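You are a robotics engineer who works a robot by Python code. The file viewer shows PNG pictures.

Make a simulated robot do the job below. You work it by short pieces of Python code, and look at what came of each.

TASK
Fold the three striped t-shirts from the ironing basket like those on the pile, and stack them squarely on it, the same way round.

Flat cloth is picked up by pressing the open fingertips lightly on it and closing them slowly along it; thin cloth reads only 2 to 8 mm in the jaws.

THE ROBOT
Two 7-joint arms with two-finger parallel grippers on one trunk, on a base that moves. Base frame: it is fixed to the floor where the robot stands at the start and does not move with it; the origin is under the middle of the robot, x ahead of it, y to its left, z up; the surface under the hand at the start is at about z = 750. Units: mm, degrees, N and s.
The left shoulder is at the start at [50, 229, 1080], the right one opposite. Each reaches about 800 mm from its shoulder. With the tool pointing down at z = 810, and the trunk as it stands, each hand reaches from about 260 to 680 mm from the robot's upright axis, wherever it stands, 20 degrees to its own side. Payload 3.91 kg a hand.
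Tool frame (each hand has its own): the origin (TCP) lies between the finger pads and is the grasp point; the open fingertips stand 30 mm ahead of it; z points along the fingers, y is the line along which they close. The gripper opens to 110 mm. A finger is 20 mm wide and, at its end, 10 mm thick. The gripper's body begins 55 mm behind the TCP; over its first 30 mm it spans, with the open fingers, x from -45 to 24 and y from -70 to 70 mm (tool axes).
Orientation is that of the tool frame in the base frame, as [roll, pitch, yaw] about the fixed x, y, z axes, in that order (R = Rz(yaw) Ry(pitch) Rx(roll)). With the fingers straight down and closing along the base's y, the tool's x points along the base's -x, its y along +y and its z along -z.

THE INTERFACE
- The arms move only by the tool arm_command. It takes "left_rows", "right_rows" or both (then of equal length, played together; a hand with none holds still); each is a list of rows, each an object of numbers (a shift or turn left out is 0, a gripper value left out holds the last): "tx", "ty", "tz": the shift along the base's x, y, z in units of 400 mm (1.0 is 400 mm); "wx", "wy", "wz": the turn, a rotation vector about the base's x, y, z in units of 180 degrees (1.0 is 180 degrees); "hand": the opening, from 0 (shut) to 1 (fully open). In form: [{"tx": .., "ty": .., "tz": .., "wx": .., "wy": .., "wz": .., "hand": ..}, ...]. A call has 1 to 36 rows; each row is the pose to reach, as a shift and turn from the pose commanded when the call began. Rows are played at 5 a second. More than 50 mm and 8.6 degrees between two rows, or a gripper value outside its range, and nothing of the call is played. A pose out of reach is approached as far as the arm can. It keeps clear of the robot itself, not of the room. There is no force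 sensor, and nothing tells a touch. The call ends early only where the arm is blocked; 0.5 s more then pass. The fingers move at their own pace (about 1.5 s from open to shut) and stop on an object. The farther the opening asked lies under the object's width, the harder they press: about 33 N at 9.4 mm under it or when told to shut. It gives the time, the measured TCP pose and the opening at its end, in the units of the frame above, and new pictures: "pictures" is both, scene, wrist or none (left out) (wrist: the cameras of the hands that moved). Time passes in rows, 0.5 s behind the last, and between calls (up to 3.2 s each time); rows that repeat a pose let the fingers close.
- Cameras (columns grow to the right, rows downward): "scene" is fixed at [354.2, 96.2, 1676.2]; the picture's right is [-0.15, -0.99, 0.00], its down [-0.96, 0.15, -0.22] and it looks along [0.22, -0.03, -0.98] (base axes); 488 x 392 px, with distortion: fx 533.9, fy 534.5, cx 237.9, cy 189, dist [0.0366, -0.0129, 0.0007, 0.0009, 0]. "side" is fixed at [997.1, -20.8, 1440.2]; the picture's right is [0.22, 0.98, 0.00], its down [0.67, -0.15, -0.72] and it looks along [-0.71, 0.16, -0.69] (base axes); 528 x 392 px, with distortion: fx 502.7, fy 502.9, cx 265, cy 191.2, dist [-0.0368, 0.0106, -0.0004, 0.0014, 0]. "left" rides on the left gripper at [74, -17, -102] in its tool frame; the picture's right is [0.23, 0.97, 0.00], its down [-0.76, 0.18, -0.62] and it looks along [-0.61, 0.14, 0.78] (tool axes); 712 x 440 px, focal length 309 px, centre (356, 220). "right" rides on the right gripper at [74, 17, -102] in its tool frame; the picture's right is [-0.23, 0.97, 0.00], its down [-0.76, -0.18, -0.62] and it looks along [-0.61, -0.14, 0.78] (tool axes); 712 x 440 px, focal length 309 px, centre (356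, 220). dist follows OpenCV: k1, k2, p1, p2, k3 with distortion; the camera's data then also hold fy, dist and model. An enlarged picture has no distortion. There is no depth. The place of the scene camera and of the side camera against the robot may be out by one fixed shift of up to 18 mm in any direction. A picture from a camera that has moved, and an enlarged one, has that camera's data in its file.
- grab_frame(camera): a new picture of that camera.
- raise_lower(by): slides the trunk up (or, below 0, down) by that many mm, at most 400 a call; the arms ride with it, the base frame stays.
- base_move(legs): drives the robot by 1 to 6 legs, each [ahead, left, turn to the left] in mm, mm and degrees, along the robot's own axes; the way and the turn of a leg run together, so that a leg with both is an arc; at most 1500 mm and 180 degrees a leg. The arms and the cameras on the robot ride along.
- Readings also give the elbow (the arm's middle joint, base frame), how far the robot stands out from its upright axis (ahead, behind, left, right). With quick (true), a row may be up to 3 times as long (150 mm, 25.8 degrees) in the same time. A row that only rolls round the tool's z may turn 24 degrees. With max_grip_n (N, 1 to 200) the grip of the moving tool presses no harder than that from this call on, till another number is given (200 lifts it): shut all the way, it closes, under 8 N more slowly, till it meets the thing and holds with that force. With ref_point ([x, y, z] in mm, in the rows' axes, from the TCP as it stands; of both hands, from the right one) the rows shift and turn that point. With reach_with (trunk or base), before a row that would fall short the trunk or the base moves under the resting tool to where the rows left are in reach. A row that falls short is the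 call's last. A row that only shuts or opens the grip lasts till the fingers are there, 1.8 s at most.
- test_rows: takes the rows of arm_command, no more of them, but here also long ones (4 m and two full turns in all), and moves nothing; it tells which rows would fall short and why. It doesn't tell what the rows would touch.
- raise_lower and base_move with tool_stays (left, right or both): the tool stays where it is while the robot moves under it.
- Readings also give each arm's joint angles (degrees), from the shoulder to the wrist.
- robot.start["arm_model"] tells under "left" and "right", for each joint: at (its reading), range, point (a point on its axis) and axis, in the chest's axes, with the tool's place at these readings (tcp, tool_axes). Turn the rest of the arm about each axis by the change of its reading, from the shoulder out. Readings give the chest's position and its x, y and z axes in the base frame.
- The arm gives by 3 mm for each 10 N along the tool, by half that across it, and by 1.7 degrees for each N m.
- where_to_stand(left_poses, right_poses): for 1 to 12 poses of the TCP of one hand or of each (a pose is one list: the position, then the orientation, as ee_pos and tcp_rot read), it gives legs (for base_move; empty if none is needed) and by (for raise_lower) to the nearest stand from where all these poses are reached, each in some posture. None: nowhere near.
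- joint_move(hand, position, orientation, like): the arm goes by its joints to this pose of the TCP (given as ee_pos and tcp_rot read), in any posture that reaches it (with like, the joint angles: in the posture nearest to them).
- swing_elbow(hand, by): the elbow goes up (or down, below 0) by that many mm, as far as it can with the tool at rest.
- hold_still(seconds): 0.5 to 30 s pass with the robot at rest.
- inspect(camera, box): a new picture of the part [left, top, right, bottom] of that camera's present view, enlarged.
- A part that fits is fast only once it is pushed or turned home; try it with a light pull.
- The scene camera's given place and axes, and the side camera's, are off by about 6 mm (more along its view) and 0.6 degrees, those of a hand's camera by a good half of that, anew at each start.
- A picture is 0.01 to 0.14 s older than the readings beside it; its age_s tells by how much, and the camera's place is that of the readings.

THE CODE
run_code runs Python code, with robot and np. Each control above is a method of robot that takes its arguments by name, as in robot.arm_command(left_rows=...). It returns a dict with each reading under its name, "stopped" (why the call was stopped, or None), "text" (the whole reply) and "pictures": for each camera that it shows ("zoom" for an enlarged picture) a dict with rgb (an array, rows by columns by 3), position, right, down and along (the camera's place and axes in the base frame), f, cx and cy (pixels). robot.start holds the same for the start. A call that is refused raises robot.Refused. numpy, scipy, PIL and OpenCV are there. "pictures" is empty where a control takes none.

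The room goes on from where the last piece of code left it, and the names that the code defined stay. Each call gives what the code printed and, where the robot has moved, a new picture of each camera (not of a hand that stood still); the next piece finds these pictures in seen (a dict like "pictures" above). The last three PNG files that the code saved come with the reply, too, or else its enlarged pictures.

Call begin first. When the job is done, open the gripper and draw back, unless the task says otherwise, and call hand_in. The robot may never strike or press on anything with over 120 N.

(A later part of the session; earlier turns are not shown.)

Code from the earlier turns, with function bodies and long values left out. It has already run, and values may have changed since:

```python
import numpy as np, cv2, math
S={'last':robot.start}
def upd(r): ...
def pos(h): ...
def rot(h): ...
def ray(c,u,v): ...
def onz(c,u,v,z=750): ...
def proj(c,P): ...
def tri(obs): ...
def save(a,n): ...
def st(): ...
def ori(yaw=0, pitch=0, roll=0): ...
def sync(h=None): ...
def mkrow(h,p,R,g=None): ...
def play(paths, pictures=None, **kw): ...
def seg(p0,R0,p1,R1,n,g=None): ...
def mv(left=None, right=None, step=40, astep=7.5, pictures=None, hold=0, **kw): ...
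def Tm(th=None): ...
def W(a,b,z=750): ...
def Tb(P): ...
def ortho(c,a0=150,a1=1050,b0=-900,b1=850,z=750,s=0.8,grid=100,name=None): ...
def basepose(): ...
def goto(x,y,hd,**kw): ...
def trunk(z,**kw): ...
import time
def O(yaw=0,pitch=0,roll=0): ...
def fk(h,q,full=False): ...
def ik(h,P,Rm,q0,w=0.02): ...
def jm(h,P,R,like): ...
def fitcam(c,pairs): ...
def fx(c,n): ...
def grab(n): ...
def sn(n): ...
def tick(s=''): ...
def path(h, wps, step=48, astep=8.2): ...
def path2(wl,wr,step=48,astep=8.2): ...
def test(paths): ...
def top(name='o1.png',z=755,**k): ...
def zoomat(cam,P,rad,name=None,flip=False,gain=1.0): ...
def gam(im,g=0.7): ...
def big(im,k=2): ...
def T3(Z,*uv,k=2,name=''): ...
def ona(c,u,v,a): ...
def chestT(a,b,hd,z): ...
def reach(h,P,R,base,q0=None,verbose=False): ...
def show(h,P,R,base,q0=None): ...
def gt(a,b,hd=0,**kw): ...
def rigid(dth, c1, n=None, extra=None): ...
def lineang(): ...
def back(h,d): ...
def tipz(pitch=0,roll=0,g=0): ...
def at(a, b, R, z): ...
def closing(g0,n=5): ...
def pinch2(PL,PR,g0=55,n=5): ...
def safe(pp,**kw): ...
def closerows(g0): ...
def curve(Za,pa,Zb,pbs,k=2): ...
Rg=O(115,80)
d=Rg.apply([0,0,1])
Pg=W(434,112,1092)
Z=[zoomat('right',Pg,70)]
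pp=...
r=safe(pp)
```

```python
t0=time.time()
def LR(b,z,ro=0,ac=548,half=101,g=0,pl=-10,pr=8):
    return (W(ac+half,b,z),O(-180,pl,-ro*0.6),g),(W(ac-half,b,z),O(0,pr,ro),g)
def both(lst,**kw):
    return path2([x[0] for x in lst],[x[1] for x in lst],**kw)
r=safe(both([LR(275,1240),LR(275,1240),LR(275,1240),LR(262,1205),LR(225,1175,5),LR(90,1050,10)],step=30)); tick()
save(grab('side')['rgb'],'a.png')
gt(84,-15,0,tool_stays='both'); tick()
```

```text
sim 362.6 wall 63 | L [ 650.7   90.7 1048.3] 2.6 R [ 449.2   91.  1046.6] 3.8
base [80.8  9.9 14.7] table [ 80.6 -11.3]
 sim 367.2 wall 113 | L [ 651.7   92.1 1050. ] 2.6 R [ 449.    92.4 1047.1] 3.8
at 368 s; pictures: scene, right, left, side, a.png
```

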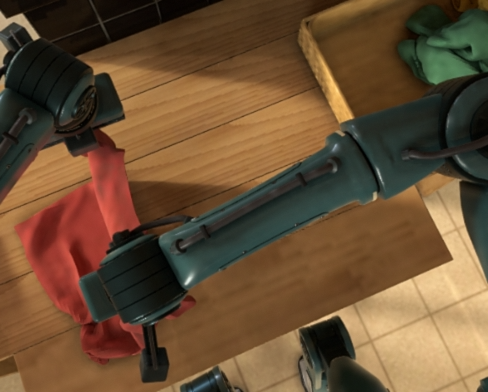

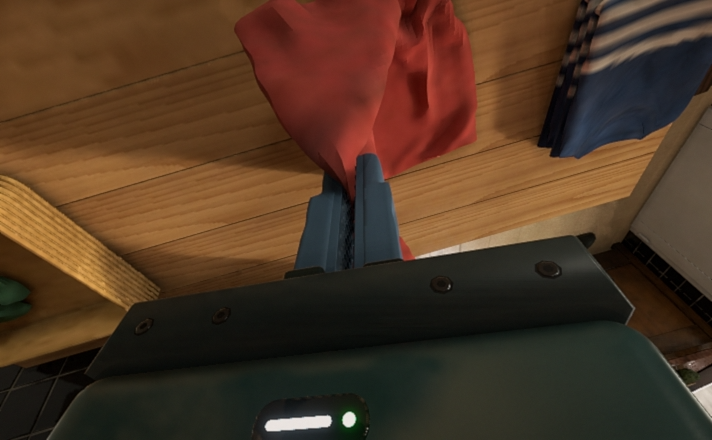

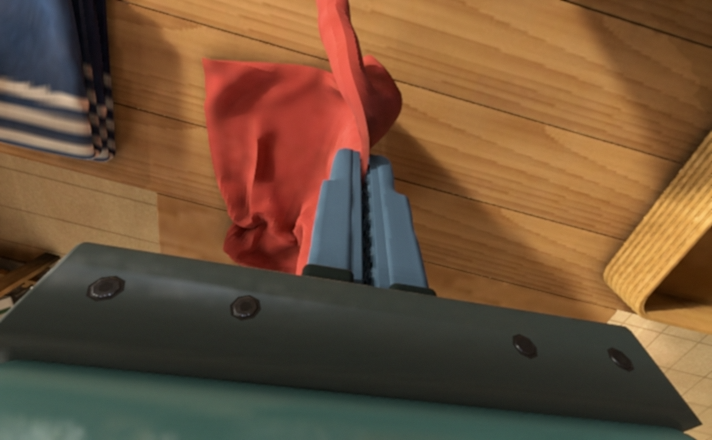

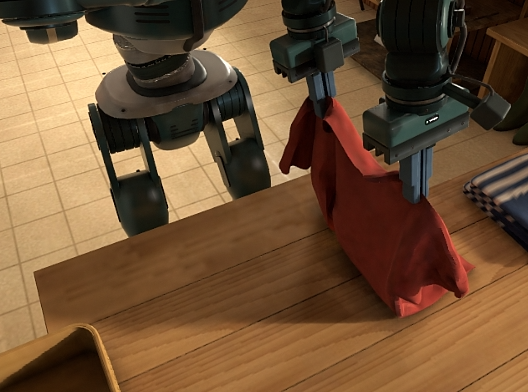

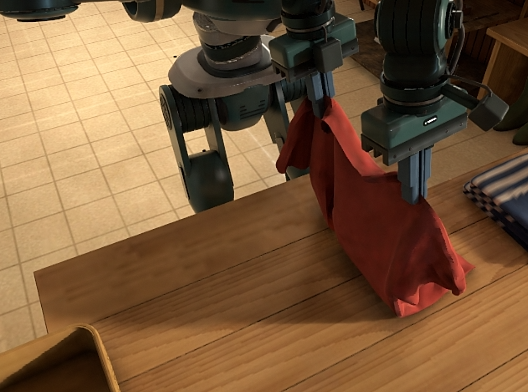

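```python
Z=[zoomat('scene',W(500,220,760),170),zoomat('left',W(500,240,760),150),zoomat('right',W(450,240,760),120)]
save(gam(big(Z[0]['rgb'])),'a.png');save(gam(big(Z[1]['rgb'])),'b.png')
```

```text
at 368 s; pictures: a.png, b.png
```

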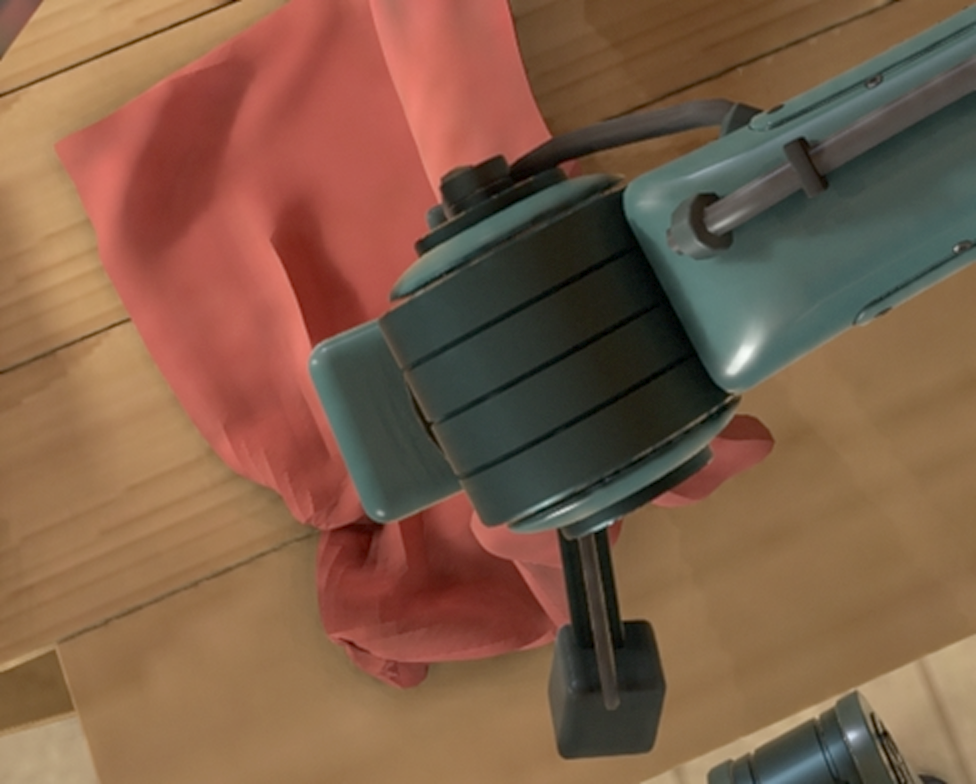

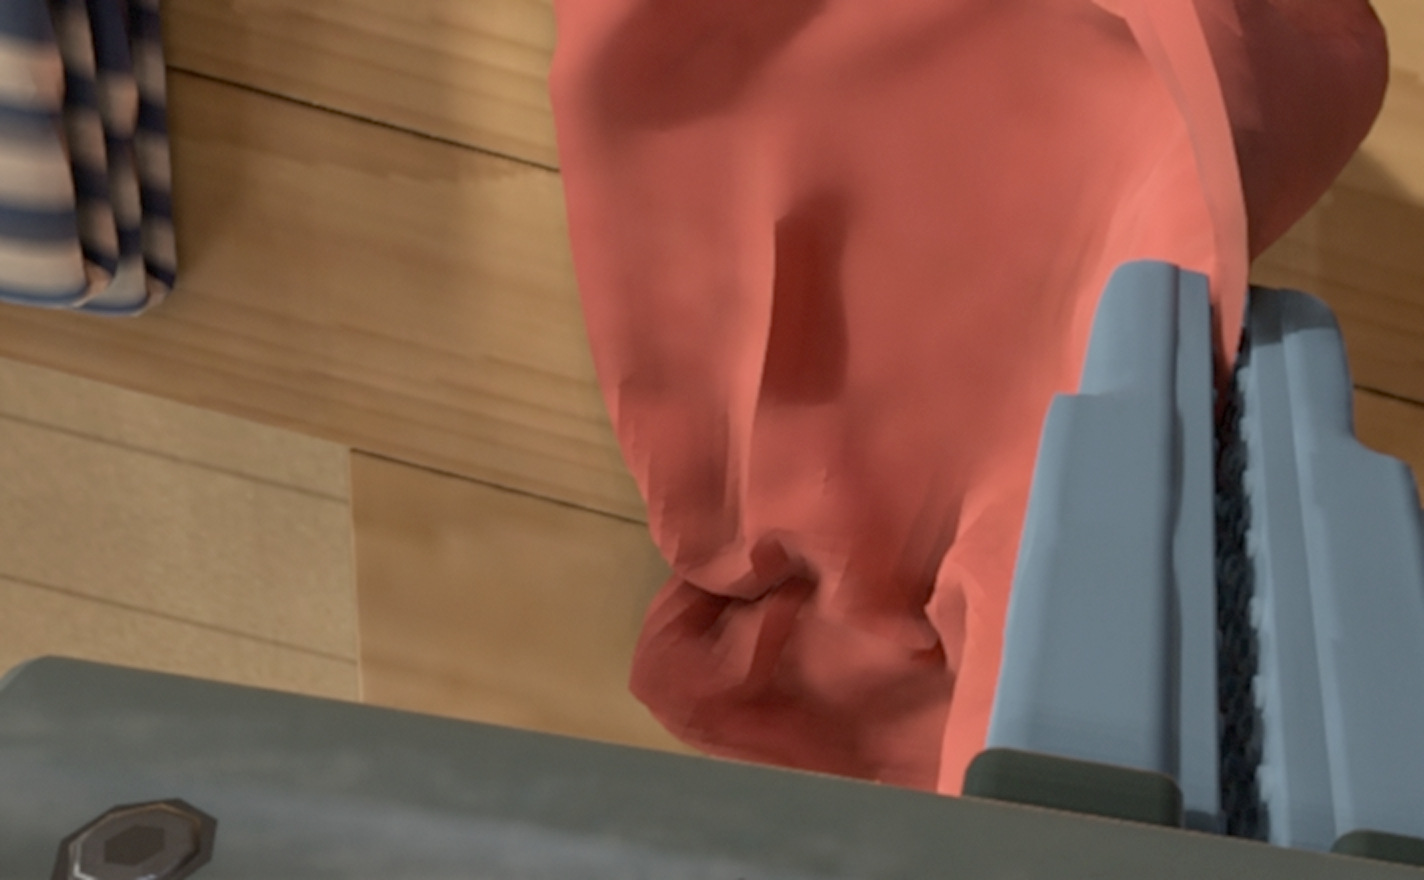

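```python
t0=time.time()
r=safe(both([LR(95,1150,half=103),LR(60,1250,half=103)],step=45)); tick()
seq=[LR(10,1275,half=103),LR(75,1235,half=103),LR(10,1275,half=103),LR(75,1235,half=103),LR(50,1250,half=103),LR(50,1250,half=103)]
pp={'left':[s[0] for s in seq],'right':[s[1] for s in seq]}
r=play(pp,quick=True); tick()
gt(80,250,0); tick()
Z=[zoomat('side',W(548,300,900),200),zoomat('left',W(548,300,900),200),zoomat('right',W(548,300,900),200)]
```

```text
sim 369.7 wall 17 | L [ 648.5   57.7 1251. ] 2.6 R [ 445.2   60.9 1248.1] 3.8
 sim 372.4 wall 41 | L [ 647.3   53.4 1246.7] 2.6 R [ 448.5   51.1 1249.9] 3.8
base [ 11.7 262.   15.2] table [ 79.1 250. ]
 sim 375.6 wall 66 | L [ 645.3  315.3 1247.2] 2.6 R [ 446.6  311.6 1251.6] 3.8
at 378 s; pictures: scene, right, left, side, 316_zoom.png, 318_zoom.png, 320_zoom.png
```

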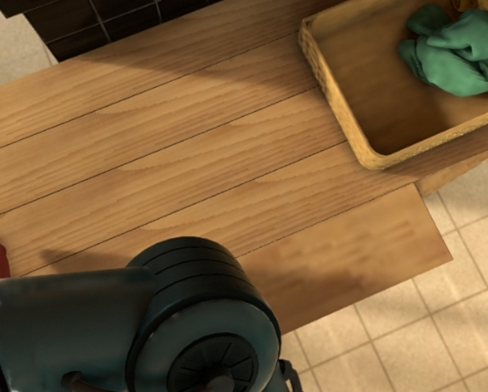

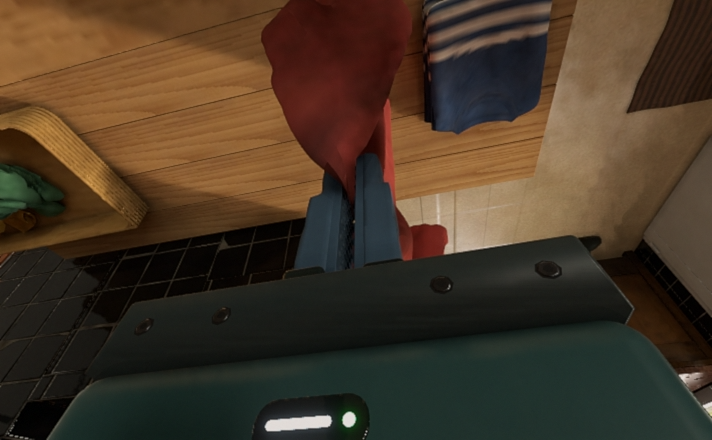

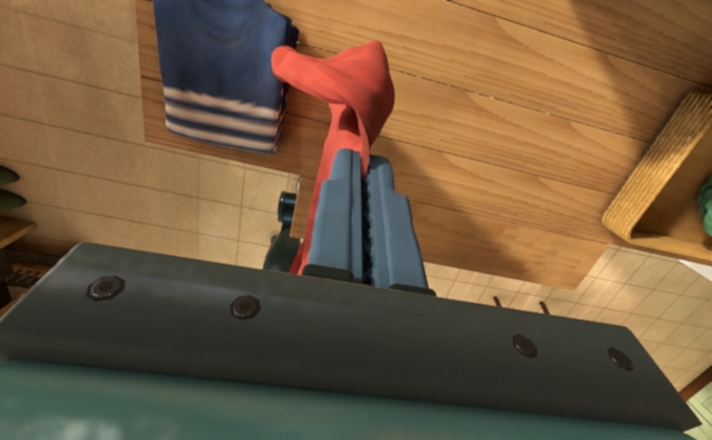

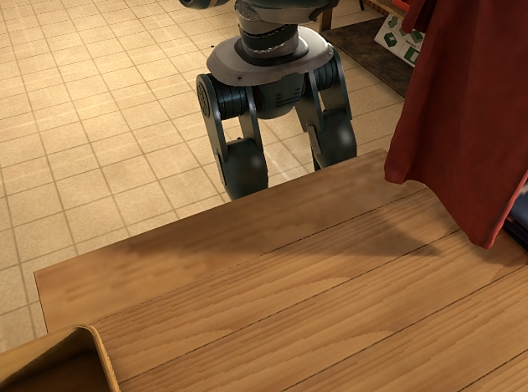

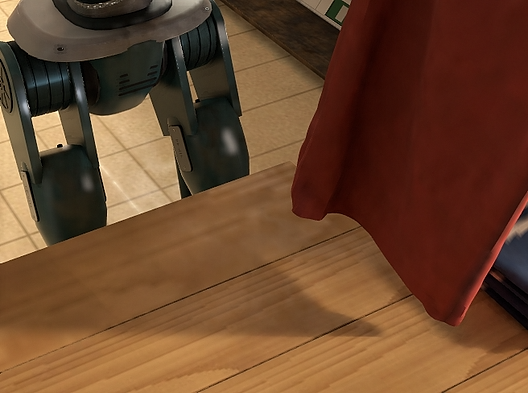

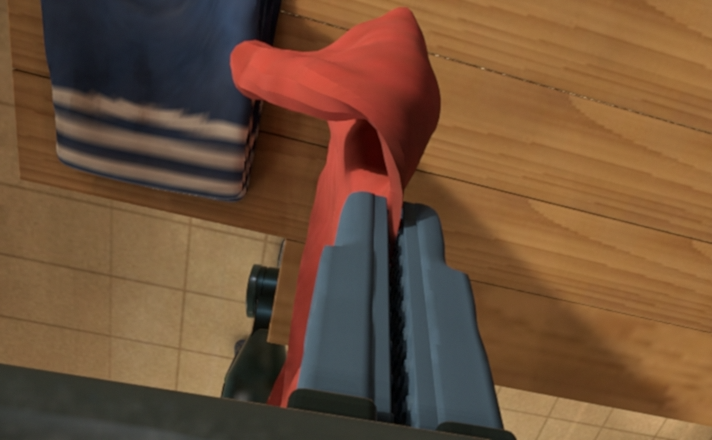

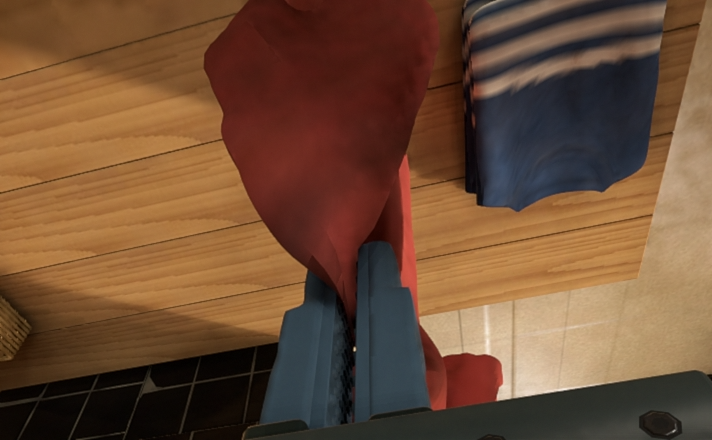

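```python
t0=time.time()
kw=dict(ac=538,half=102,pl=-15)
r=safe(both([LR(355,1240,**kw)],step=15)); tick()
seq=[LR(305,1232,**kw),LR(225,1200,5,**kw),LR(165,1150,8,**kw)]
pp={'left':[s[0] for s in seq],'right':[s[1] for s in seq]}
r=safe(pp,quick=True); tick()
Z=[zoomat('side',W(548,250,800),200),zoomat('left',W(548,280,760),200)]
```

```text
sim 381.5 wall 25 | L [ 640.1  357.  1240.8] 2.6 R [ 434.5  354.7 1238.3] 3.8
 sim 383.0 wall 38 | L [ 637.8  167.2 1152. ] 2.6 R [ 435.9  165.7 1153.6] 3.7
at 384 s; pictures: scene, right, left, side, 327_zoom.png, 329_zoom.png
```

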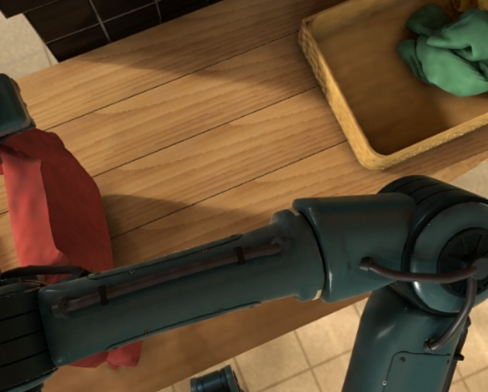

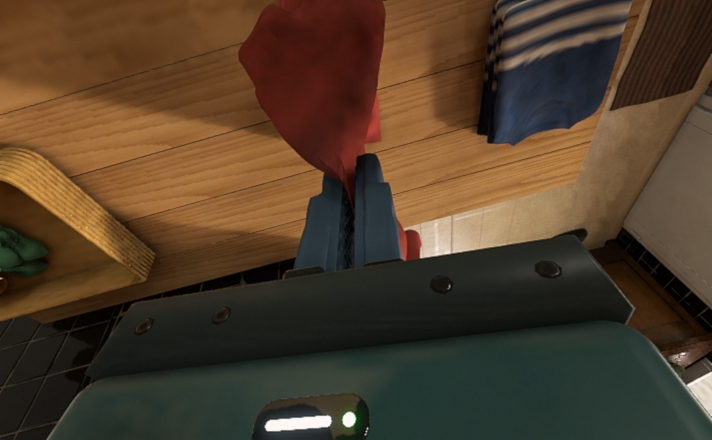

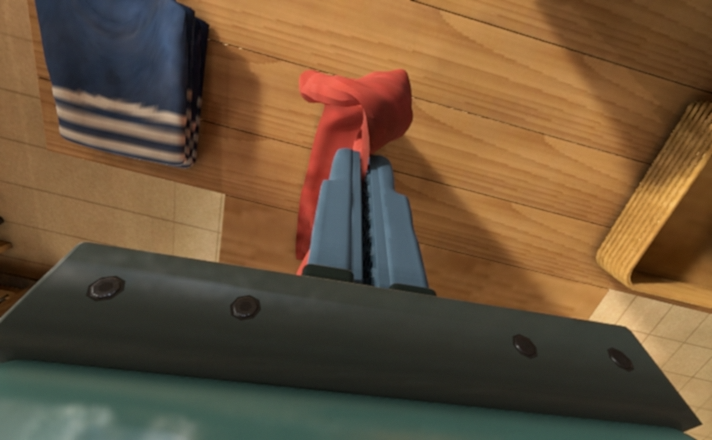

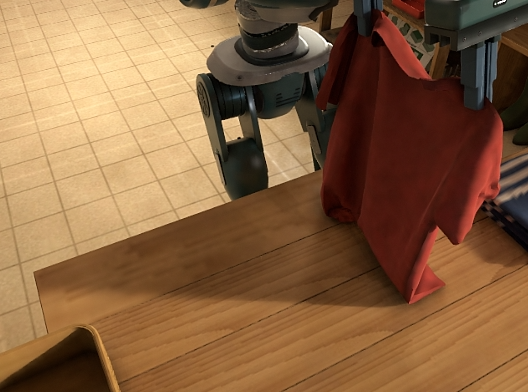

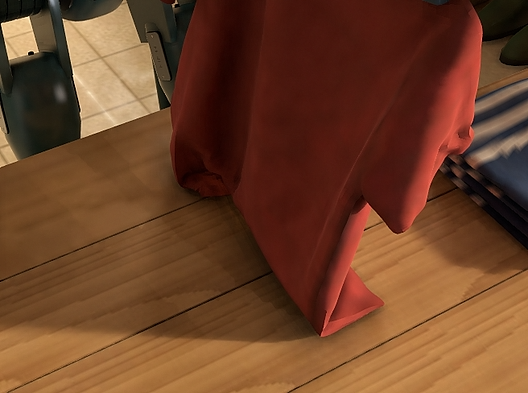

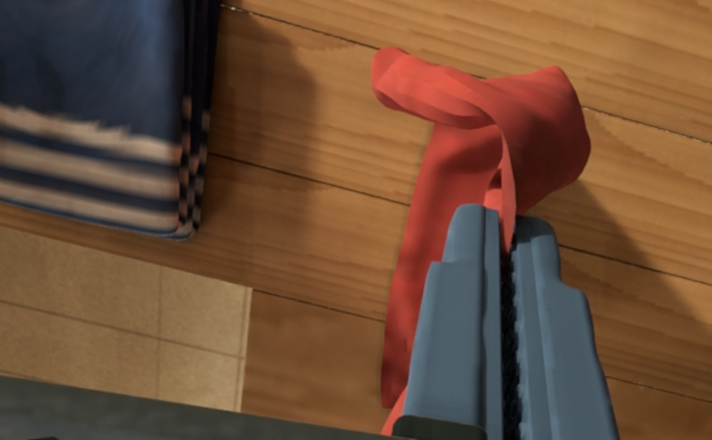

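```python
t0=time.time()
gt(80,60,0,tool_stays='both'); tick()
r=safe(both([LR(-20,975,15,**kw)],step=35)); tick()
Z=[zoomat('side',W(548,120,800),220),zoomat('left',W(548,180,760),200)]
```

```text
base [59.  79.7 15.1] table [77.6 61.7]
 sim 391.0 wall 79 | L [ 637.7  167.8 1152.1] 2.6 R [ 435.1  165.3 1153.2] 3.7
 sim 393.7 wall 109 | L [638.7 -18.4 976.3] 2.6 R [437.9 -23.6 976.3] 3.7
at 395 s; pictures: scene, right, left, side, 335_zoom.png, 337_zoom.png
```

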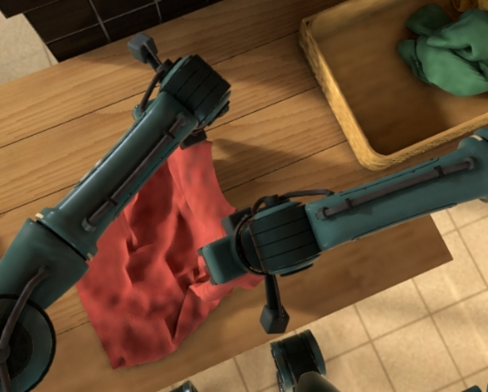

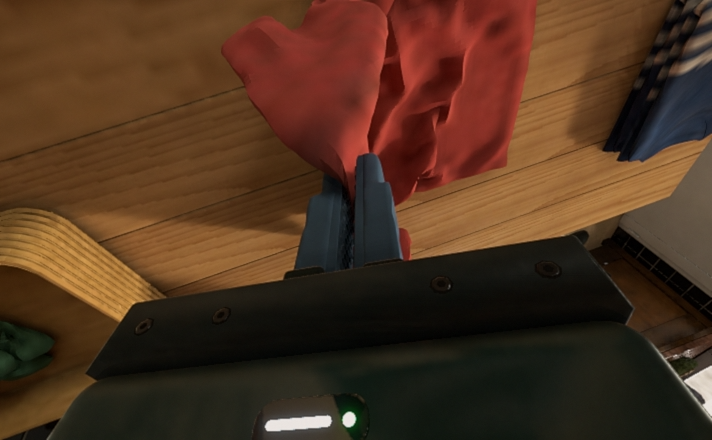

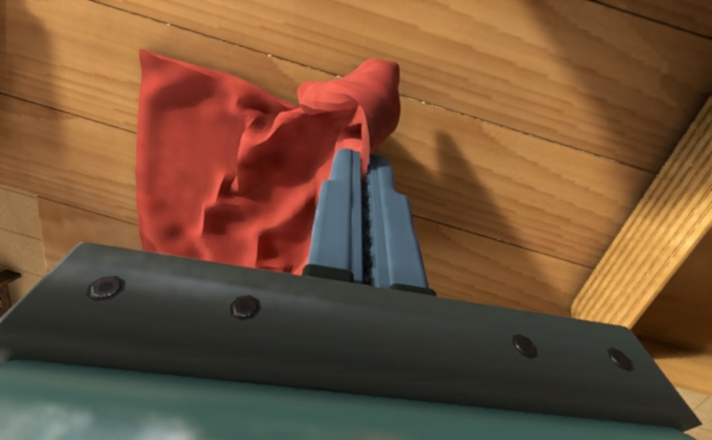

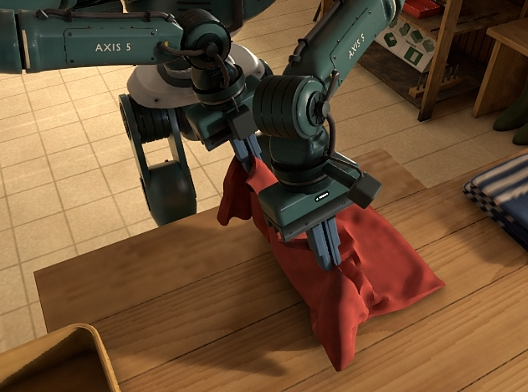

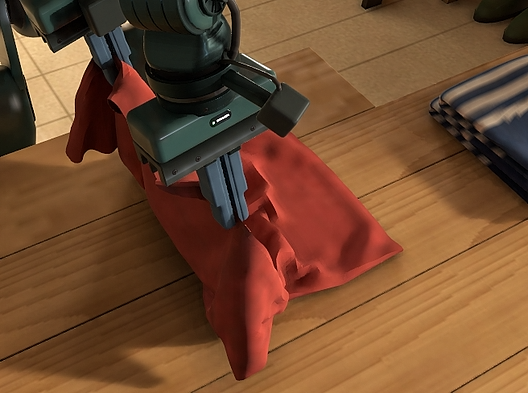

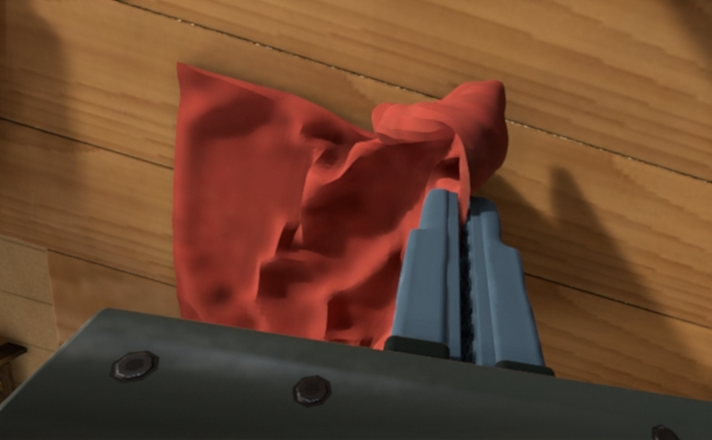

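```python
t0=time.time()
gt(80,-125,0,tool_stays='both'); tick()
r=safe(both([LR(-60,975,15,**kw),LR(-140,920,25,**kw),LR(-195,850,30,**kw),LR(-215,800,30,**kw)],step=35)); tick()
Z=[zoomat('side',W(548,0,800),260)]; top();
```

```text
base [111.5 -98.8  15.2] table [  82.1 -124.3]
 sim 400.7 wall 53 | L [638.4 -18.8 976. ] 2.6 R [438.5 -23.3 975.9] 3.7
Traceback (most recent call last):
  File "code71", line 4, in <module>
    r=safe(both([LR(-60,975,15,**kw),LR(-140,920,25,**kw),LR(-195,850,30,**kw),LR(-215,800,30,**kw)],step=35)); tick()
  File "code52", line 6, in safe
    if 'short' in tx: raise RuntimeError('NOT PLAYED: '+tx)
                      ^^^^^^^^^^^^^^^^^^^^^^^^^^^^^^^^^^^^^
RuntimeError: NOT PLAYED: left hand would fall short: row 9, 10 (row 9: joint 2 at its end (1 is at the shoulder); short by 24.0 mm and 0.0 degrees; no clear posture reaches the last pose from here; it does with the base 71.0 mm ahead and -71.0 to the left; it does with the tool turned by [-13.0, -24.0, -12.0] degrees about the base axes; with reach_with the robot looks for a place from which the rows are in reach)
at 401 s; pictures: scene, side
```

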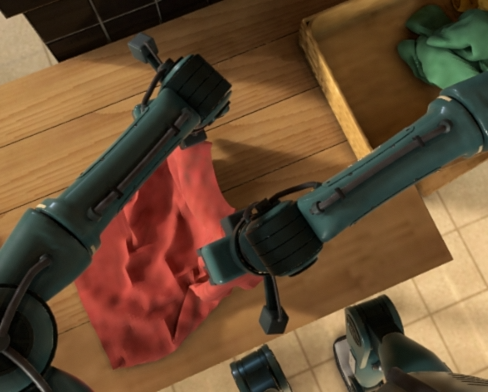

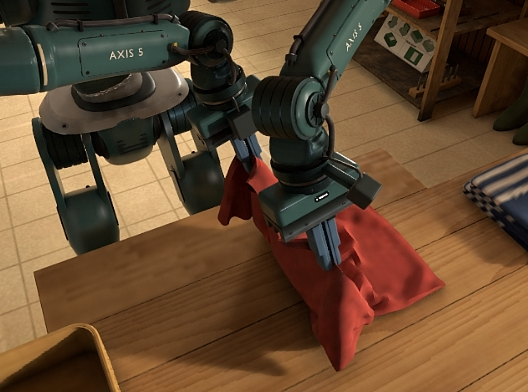

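```python
t0=time.time()
r=safe(both([LR(-60,975,15,**kw),LR(-135,920,18,**kw),LR(-165,870,15,**kw)],step=35)); tick()
gt(82,-180,0); tick()
r=safe(both([LR(-222,800,15,**kw)],step=25)); tick()
Z=[zoomat('side',W(548,0,800),260)]; top();
```

```text
sim 403.5 wall 24 | L [ 640.3 -164.4  869.1] 2.6 R [ 436.8 -166.8  870. ] 3.7
base [ 126.  -153.7   14.6] table [  81.9 -181.1]
 sim 405.1 wall 43 | L [ 640.8 -222.2  869.5] 2.6 R [ 436.7 -221.3  871. ] 3.7
 sim 406.4 wall 68 | L [ 638.  -224.6  800.7] 2.6 R [ 435.5 -222.6  799. ] 3.7
at 406 s; pictures: scene, right, left, side, o1.png
```

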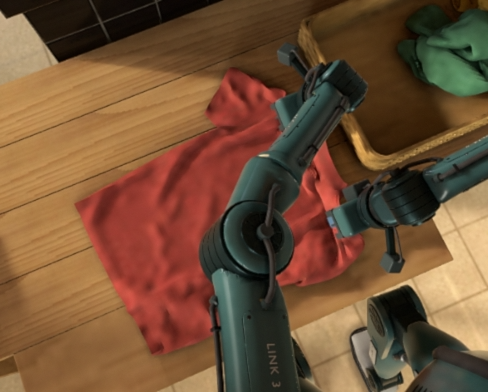

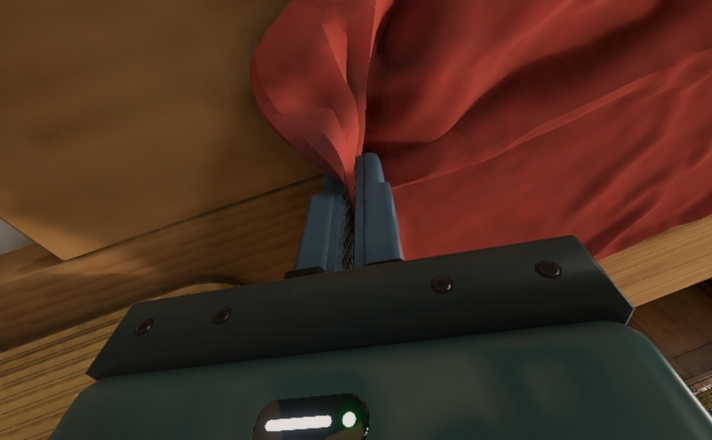

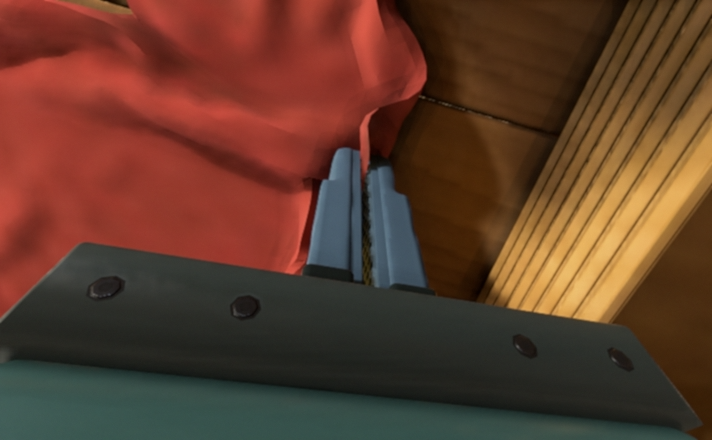

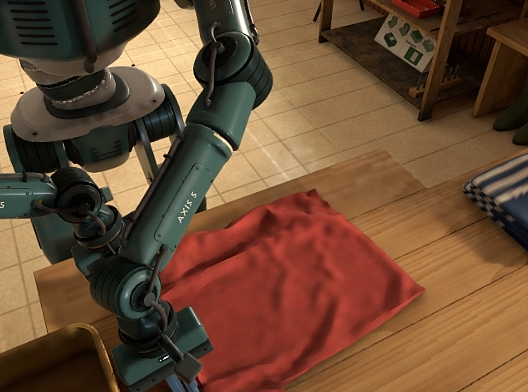

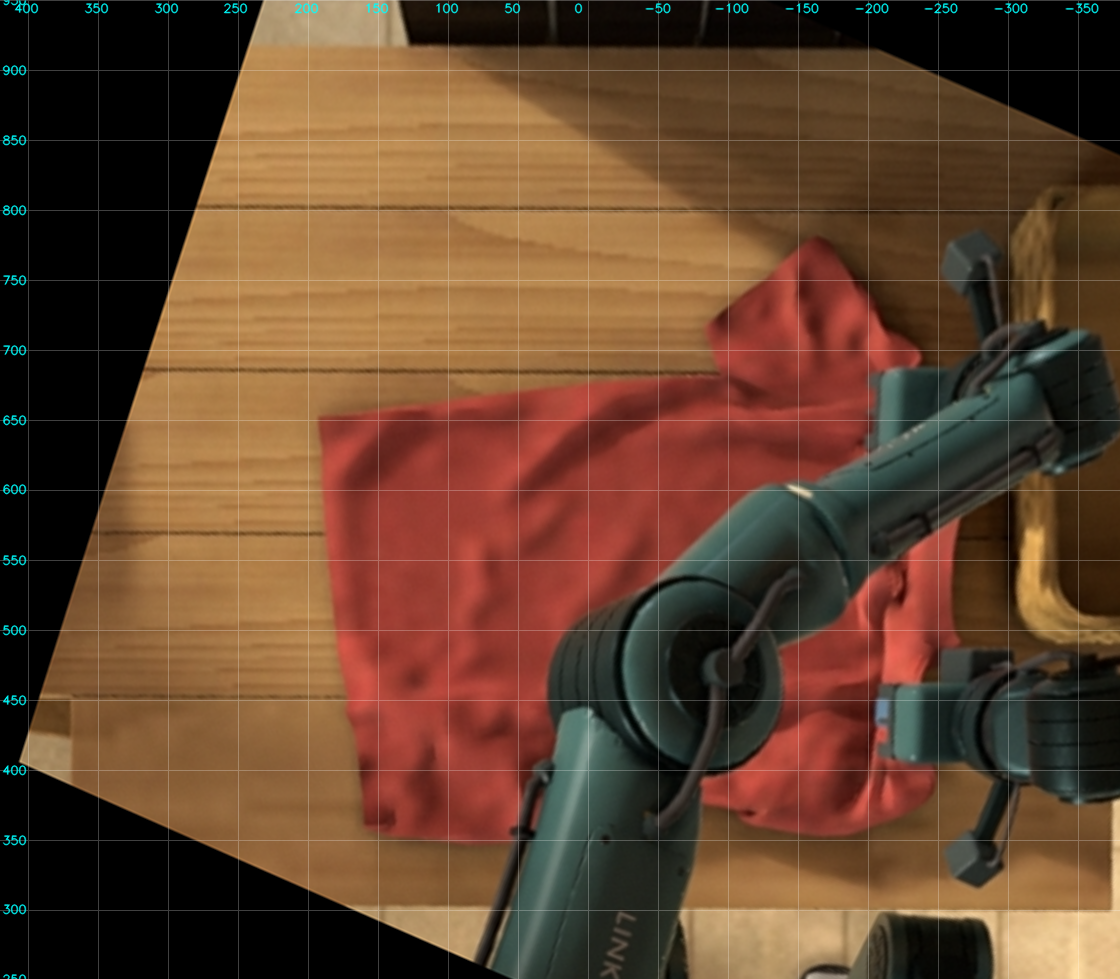

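```python
t0=time.time()
pp=path2([(None,None,24),(back('left',70),None,24),(W(560,-60,1000),O(-120,0),40),(W(430,150,1050),O(-40,0),60)],
         [(None,None,24),(back('right',70),None,24),(W(420,-350,1000),O(0,0),40),(W(400,-480,1050),O(10,0),60)])
r=safe(pp); tick()
gt(85,0,0); tick()
def ztop(name='o1.png',z=755,c0=(550,0),rad=330,**k):
    zc=zoomat('scene',W(*c0,750),rad); S['zc']=zc
    kk=dict(a0=270,a1=850,b0=-340,b1=340,s=1.7,grid=50); kk.update(k)
    im=gam(ortho(zc,z=z,**kk),0.8); save(im,name); return zc
top();
Z=[zoomat('scene',W(440,-100,760),170),zoomat('side',W(440,-60,760),170)]
save(gam(big(Z[0]['rgb'])),'a.png');save(gam(big(Z[1]['rgb'])),'b.png')
```

```text
sim 411.4 wall 39 | L [ 426.3  148.9 1048.2] 60.3 R [ 397.6 -480.4 1048.5] 60.2
base [82.5 19.1 15.5] table [84.6 -2.9]
 sim 413.7 wall 44 | L [ 426.7  330.7 1048.1] 60.3 R [ 403.1 -299.3 1046.6] 60.2
at 414 s; pictures: scene, right, left, side, o1.png, a.png, b.png
```

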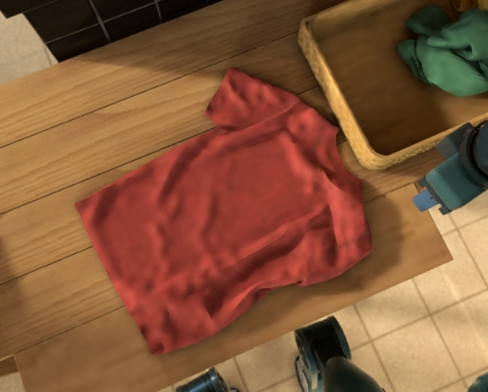

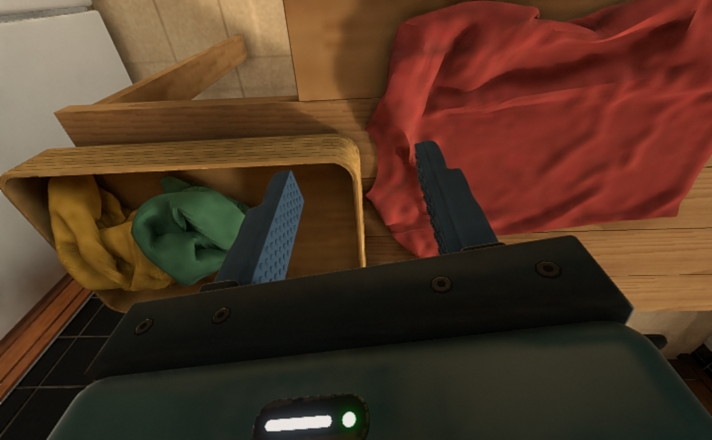

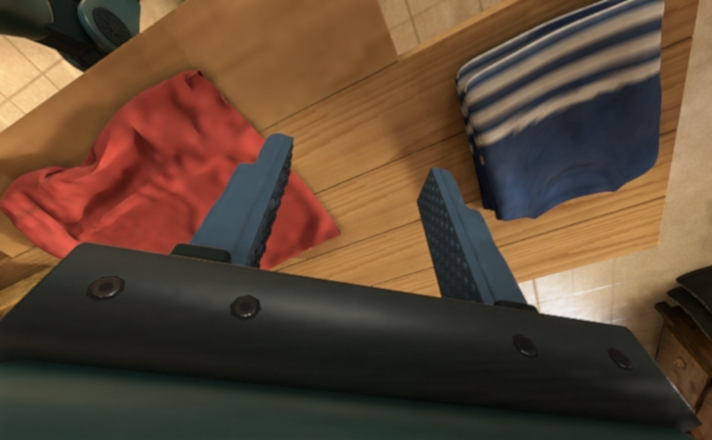

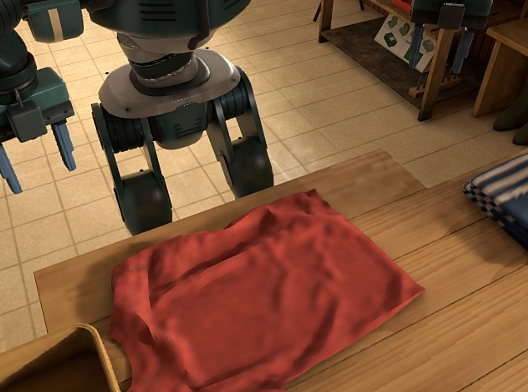

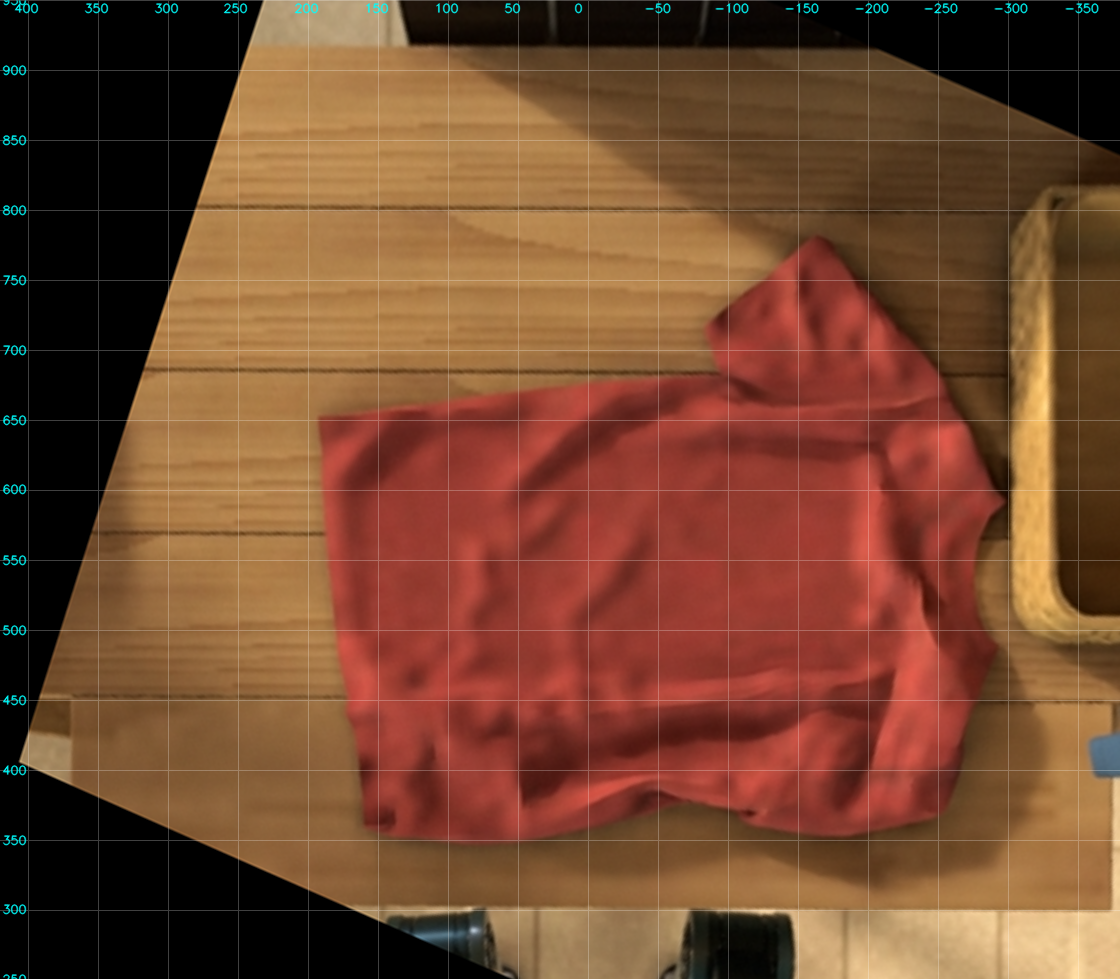

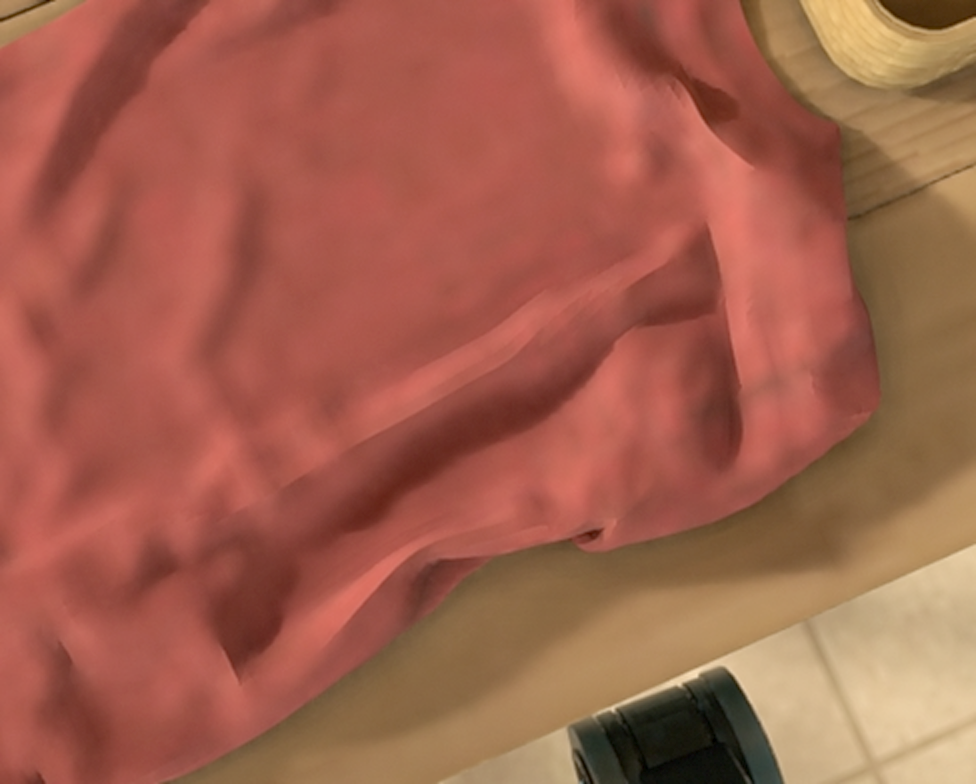

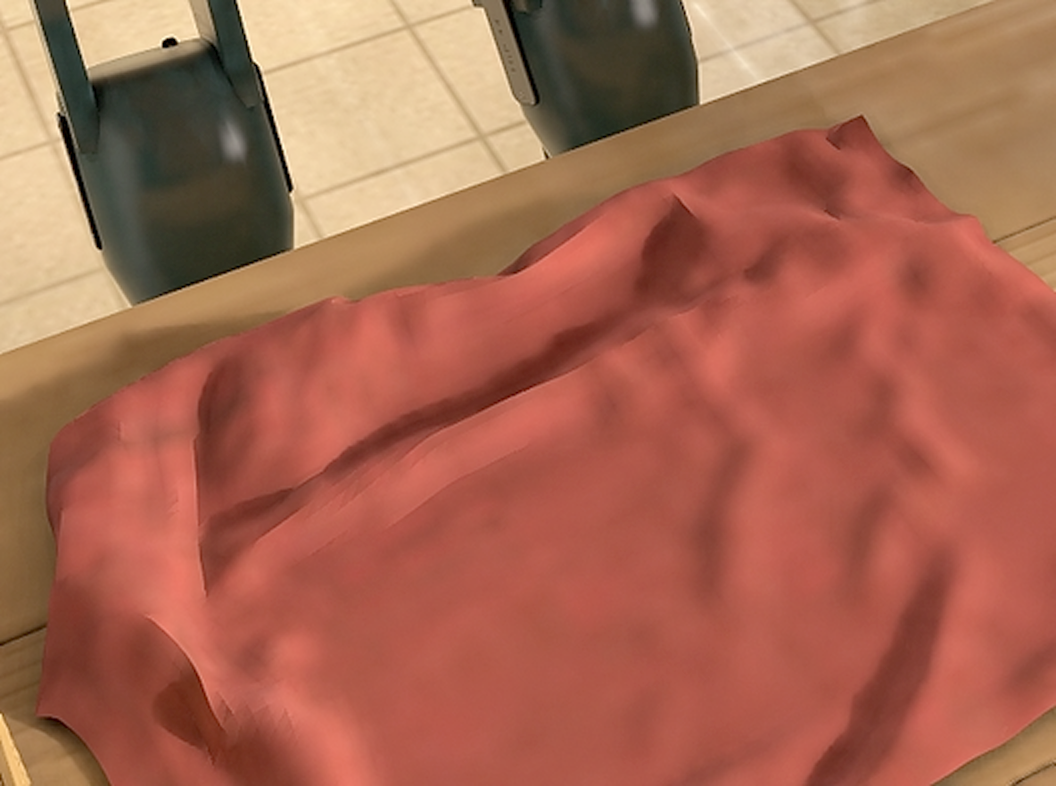

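```python
t0=time.time()
r=safe(path2([(W(430,260,860),O(-90,25),70)],[(W(330,-150,880),O(45,10),70)])); tick()
Z=[zoomat('left',W(430,160,760),100),zoomat('right',W(380,-100,760),130)]
save(gam(big(Z[0]['rgb'][::-1,::-1])),'a.png');save(gam(big(Z[1]['rgb'][::-1,::-1])),'b.png')
```

```text
Traceback (most recent call last):
  File "code74", line 3, in <module>
    r=safe(path2([(W(430,260,860),O(-90,25),70)],[(W(330,-150,880),O(45,10),70)])); tick()
  File "code52", line 6, in safe
    if 'short' in tx: raise RuntimeError('NOT PLAYED: '+tx)
                      ^^^^^^^^^^^^^^^^^^^^^^^^^^^^^^^^^^^^^
RuntimeError: NOT PLAYED: right hand would fall short: row 4, 5, 6, 7 (row 4: joint 4 at its end (1 is at the shoulder); short by 34.0 mm and 5.0 degrees; the last pose is in reach with the trunk moved by 50.0 mm; with reach_with the robot looks for a place from which the rows are in reach)
at 414 s; pictures: scene, side
```

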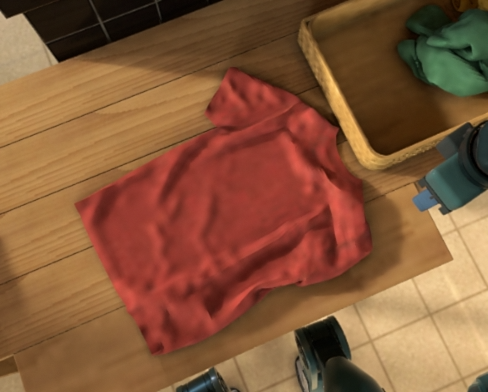

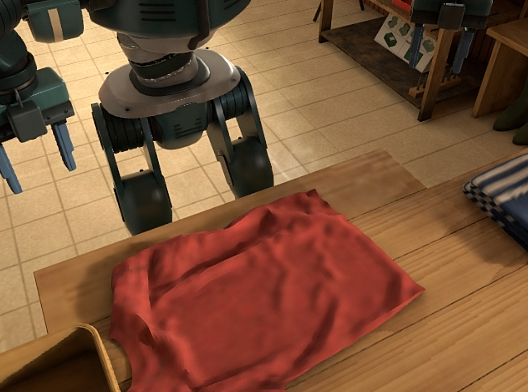

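```python
t0=time.time()
r=safe({'left':path('left',[(W(430,200,830),O(-90,30),90)])}); tick()
Z=[zoomat('left',W(430,160,760),80)]
save(gam(big(Z[0]['rgb'][::-1,::-1])),'a.png')
```

```text
sim 415.7 wall 2 | L [427.9 199.7 829.9] 90.2 R [ 403.3 -296.9 1046.8] 60.2
at 416 s; pictures: scene, left, side, a.png
```

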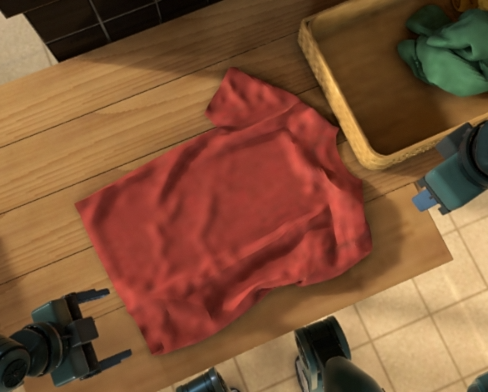

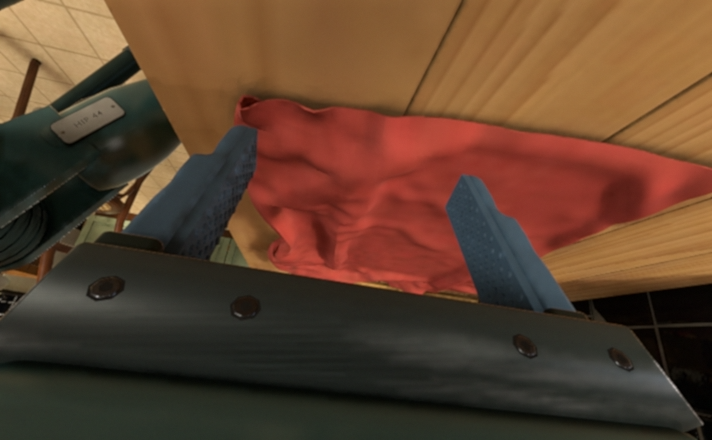

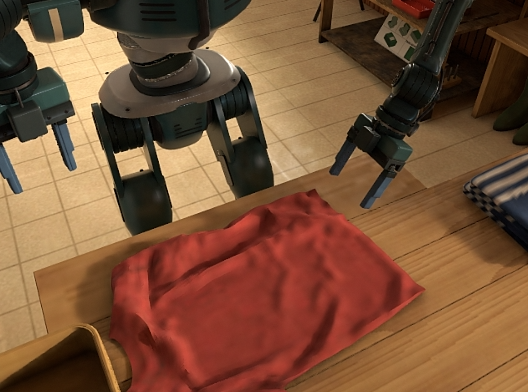

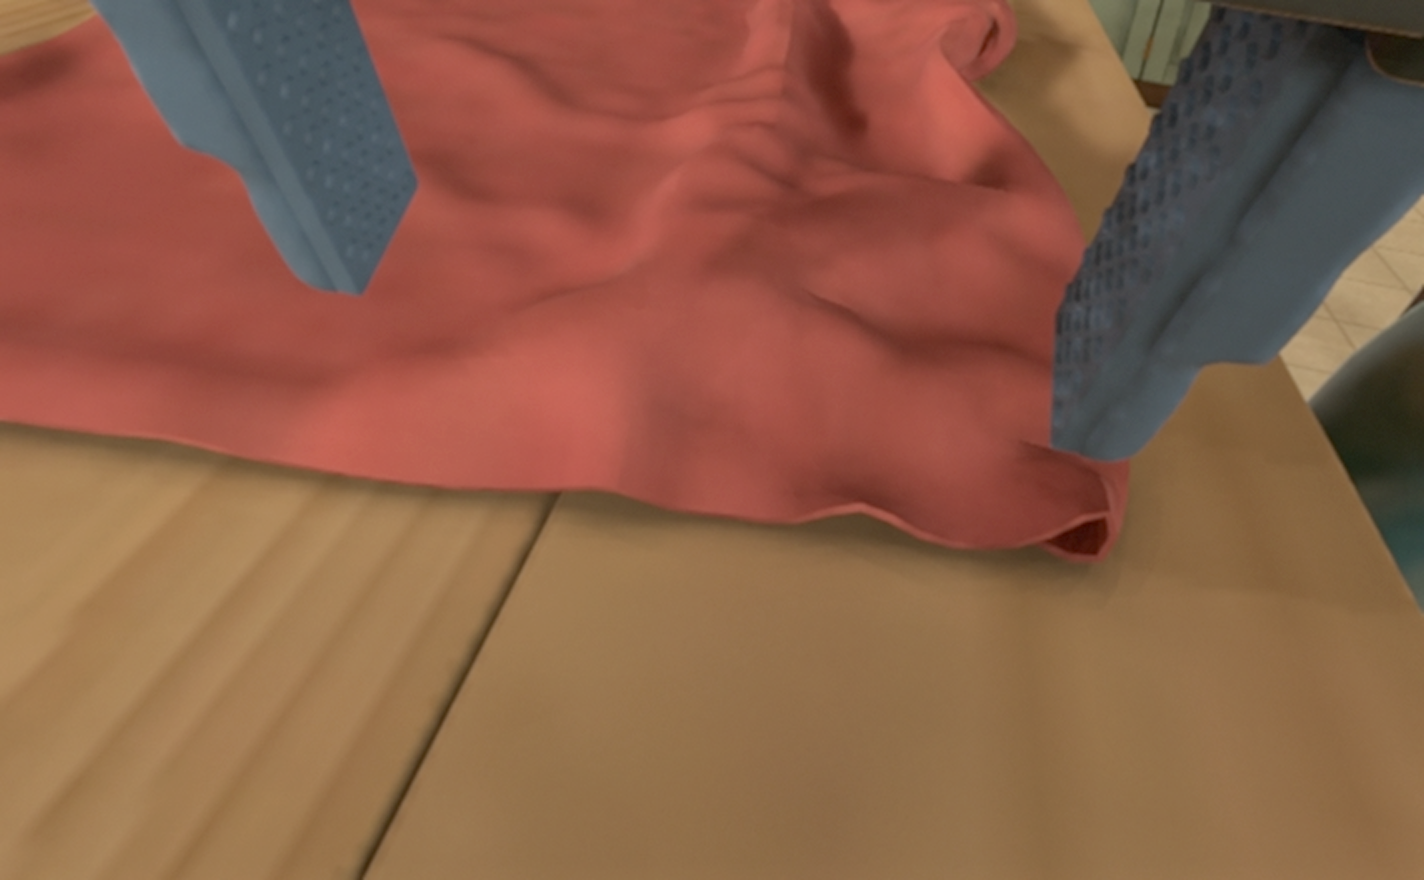

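```python
t0=time.time()
r=safe({'left':path('left',[(W(520,130,830),O(-90,0),110),(W(520,130,781),None,110,3),(W(530,220,781),None,110,6),(W(520,220,900),None,110),(W(430,330,1050),O(-40,0),60)])}); tick()
top();
```

```text
sim 420.8 wall 24 | L [ 429.3  328.2 1053.2] 60.0 R [ 403.2 -296.9 1046.8] 60.2
at 421 s; pictures: scene, left, side, o1.png
```

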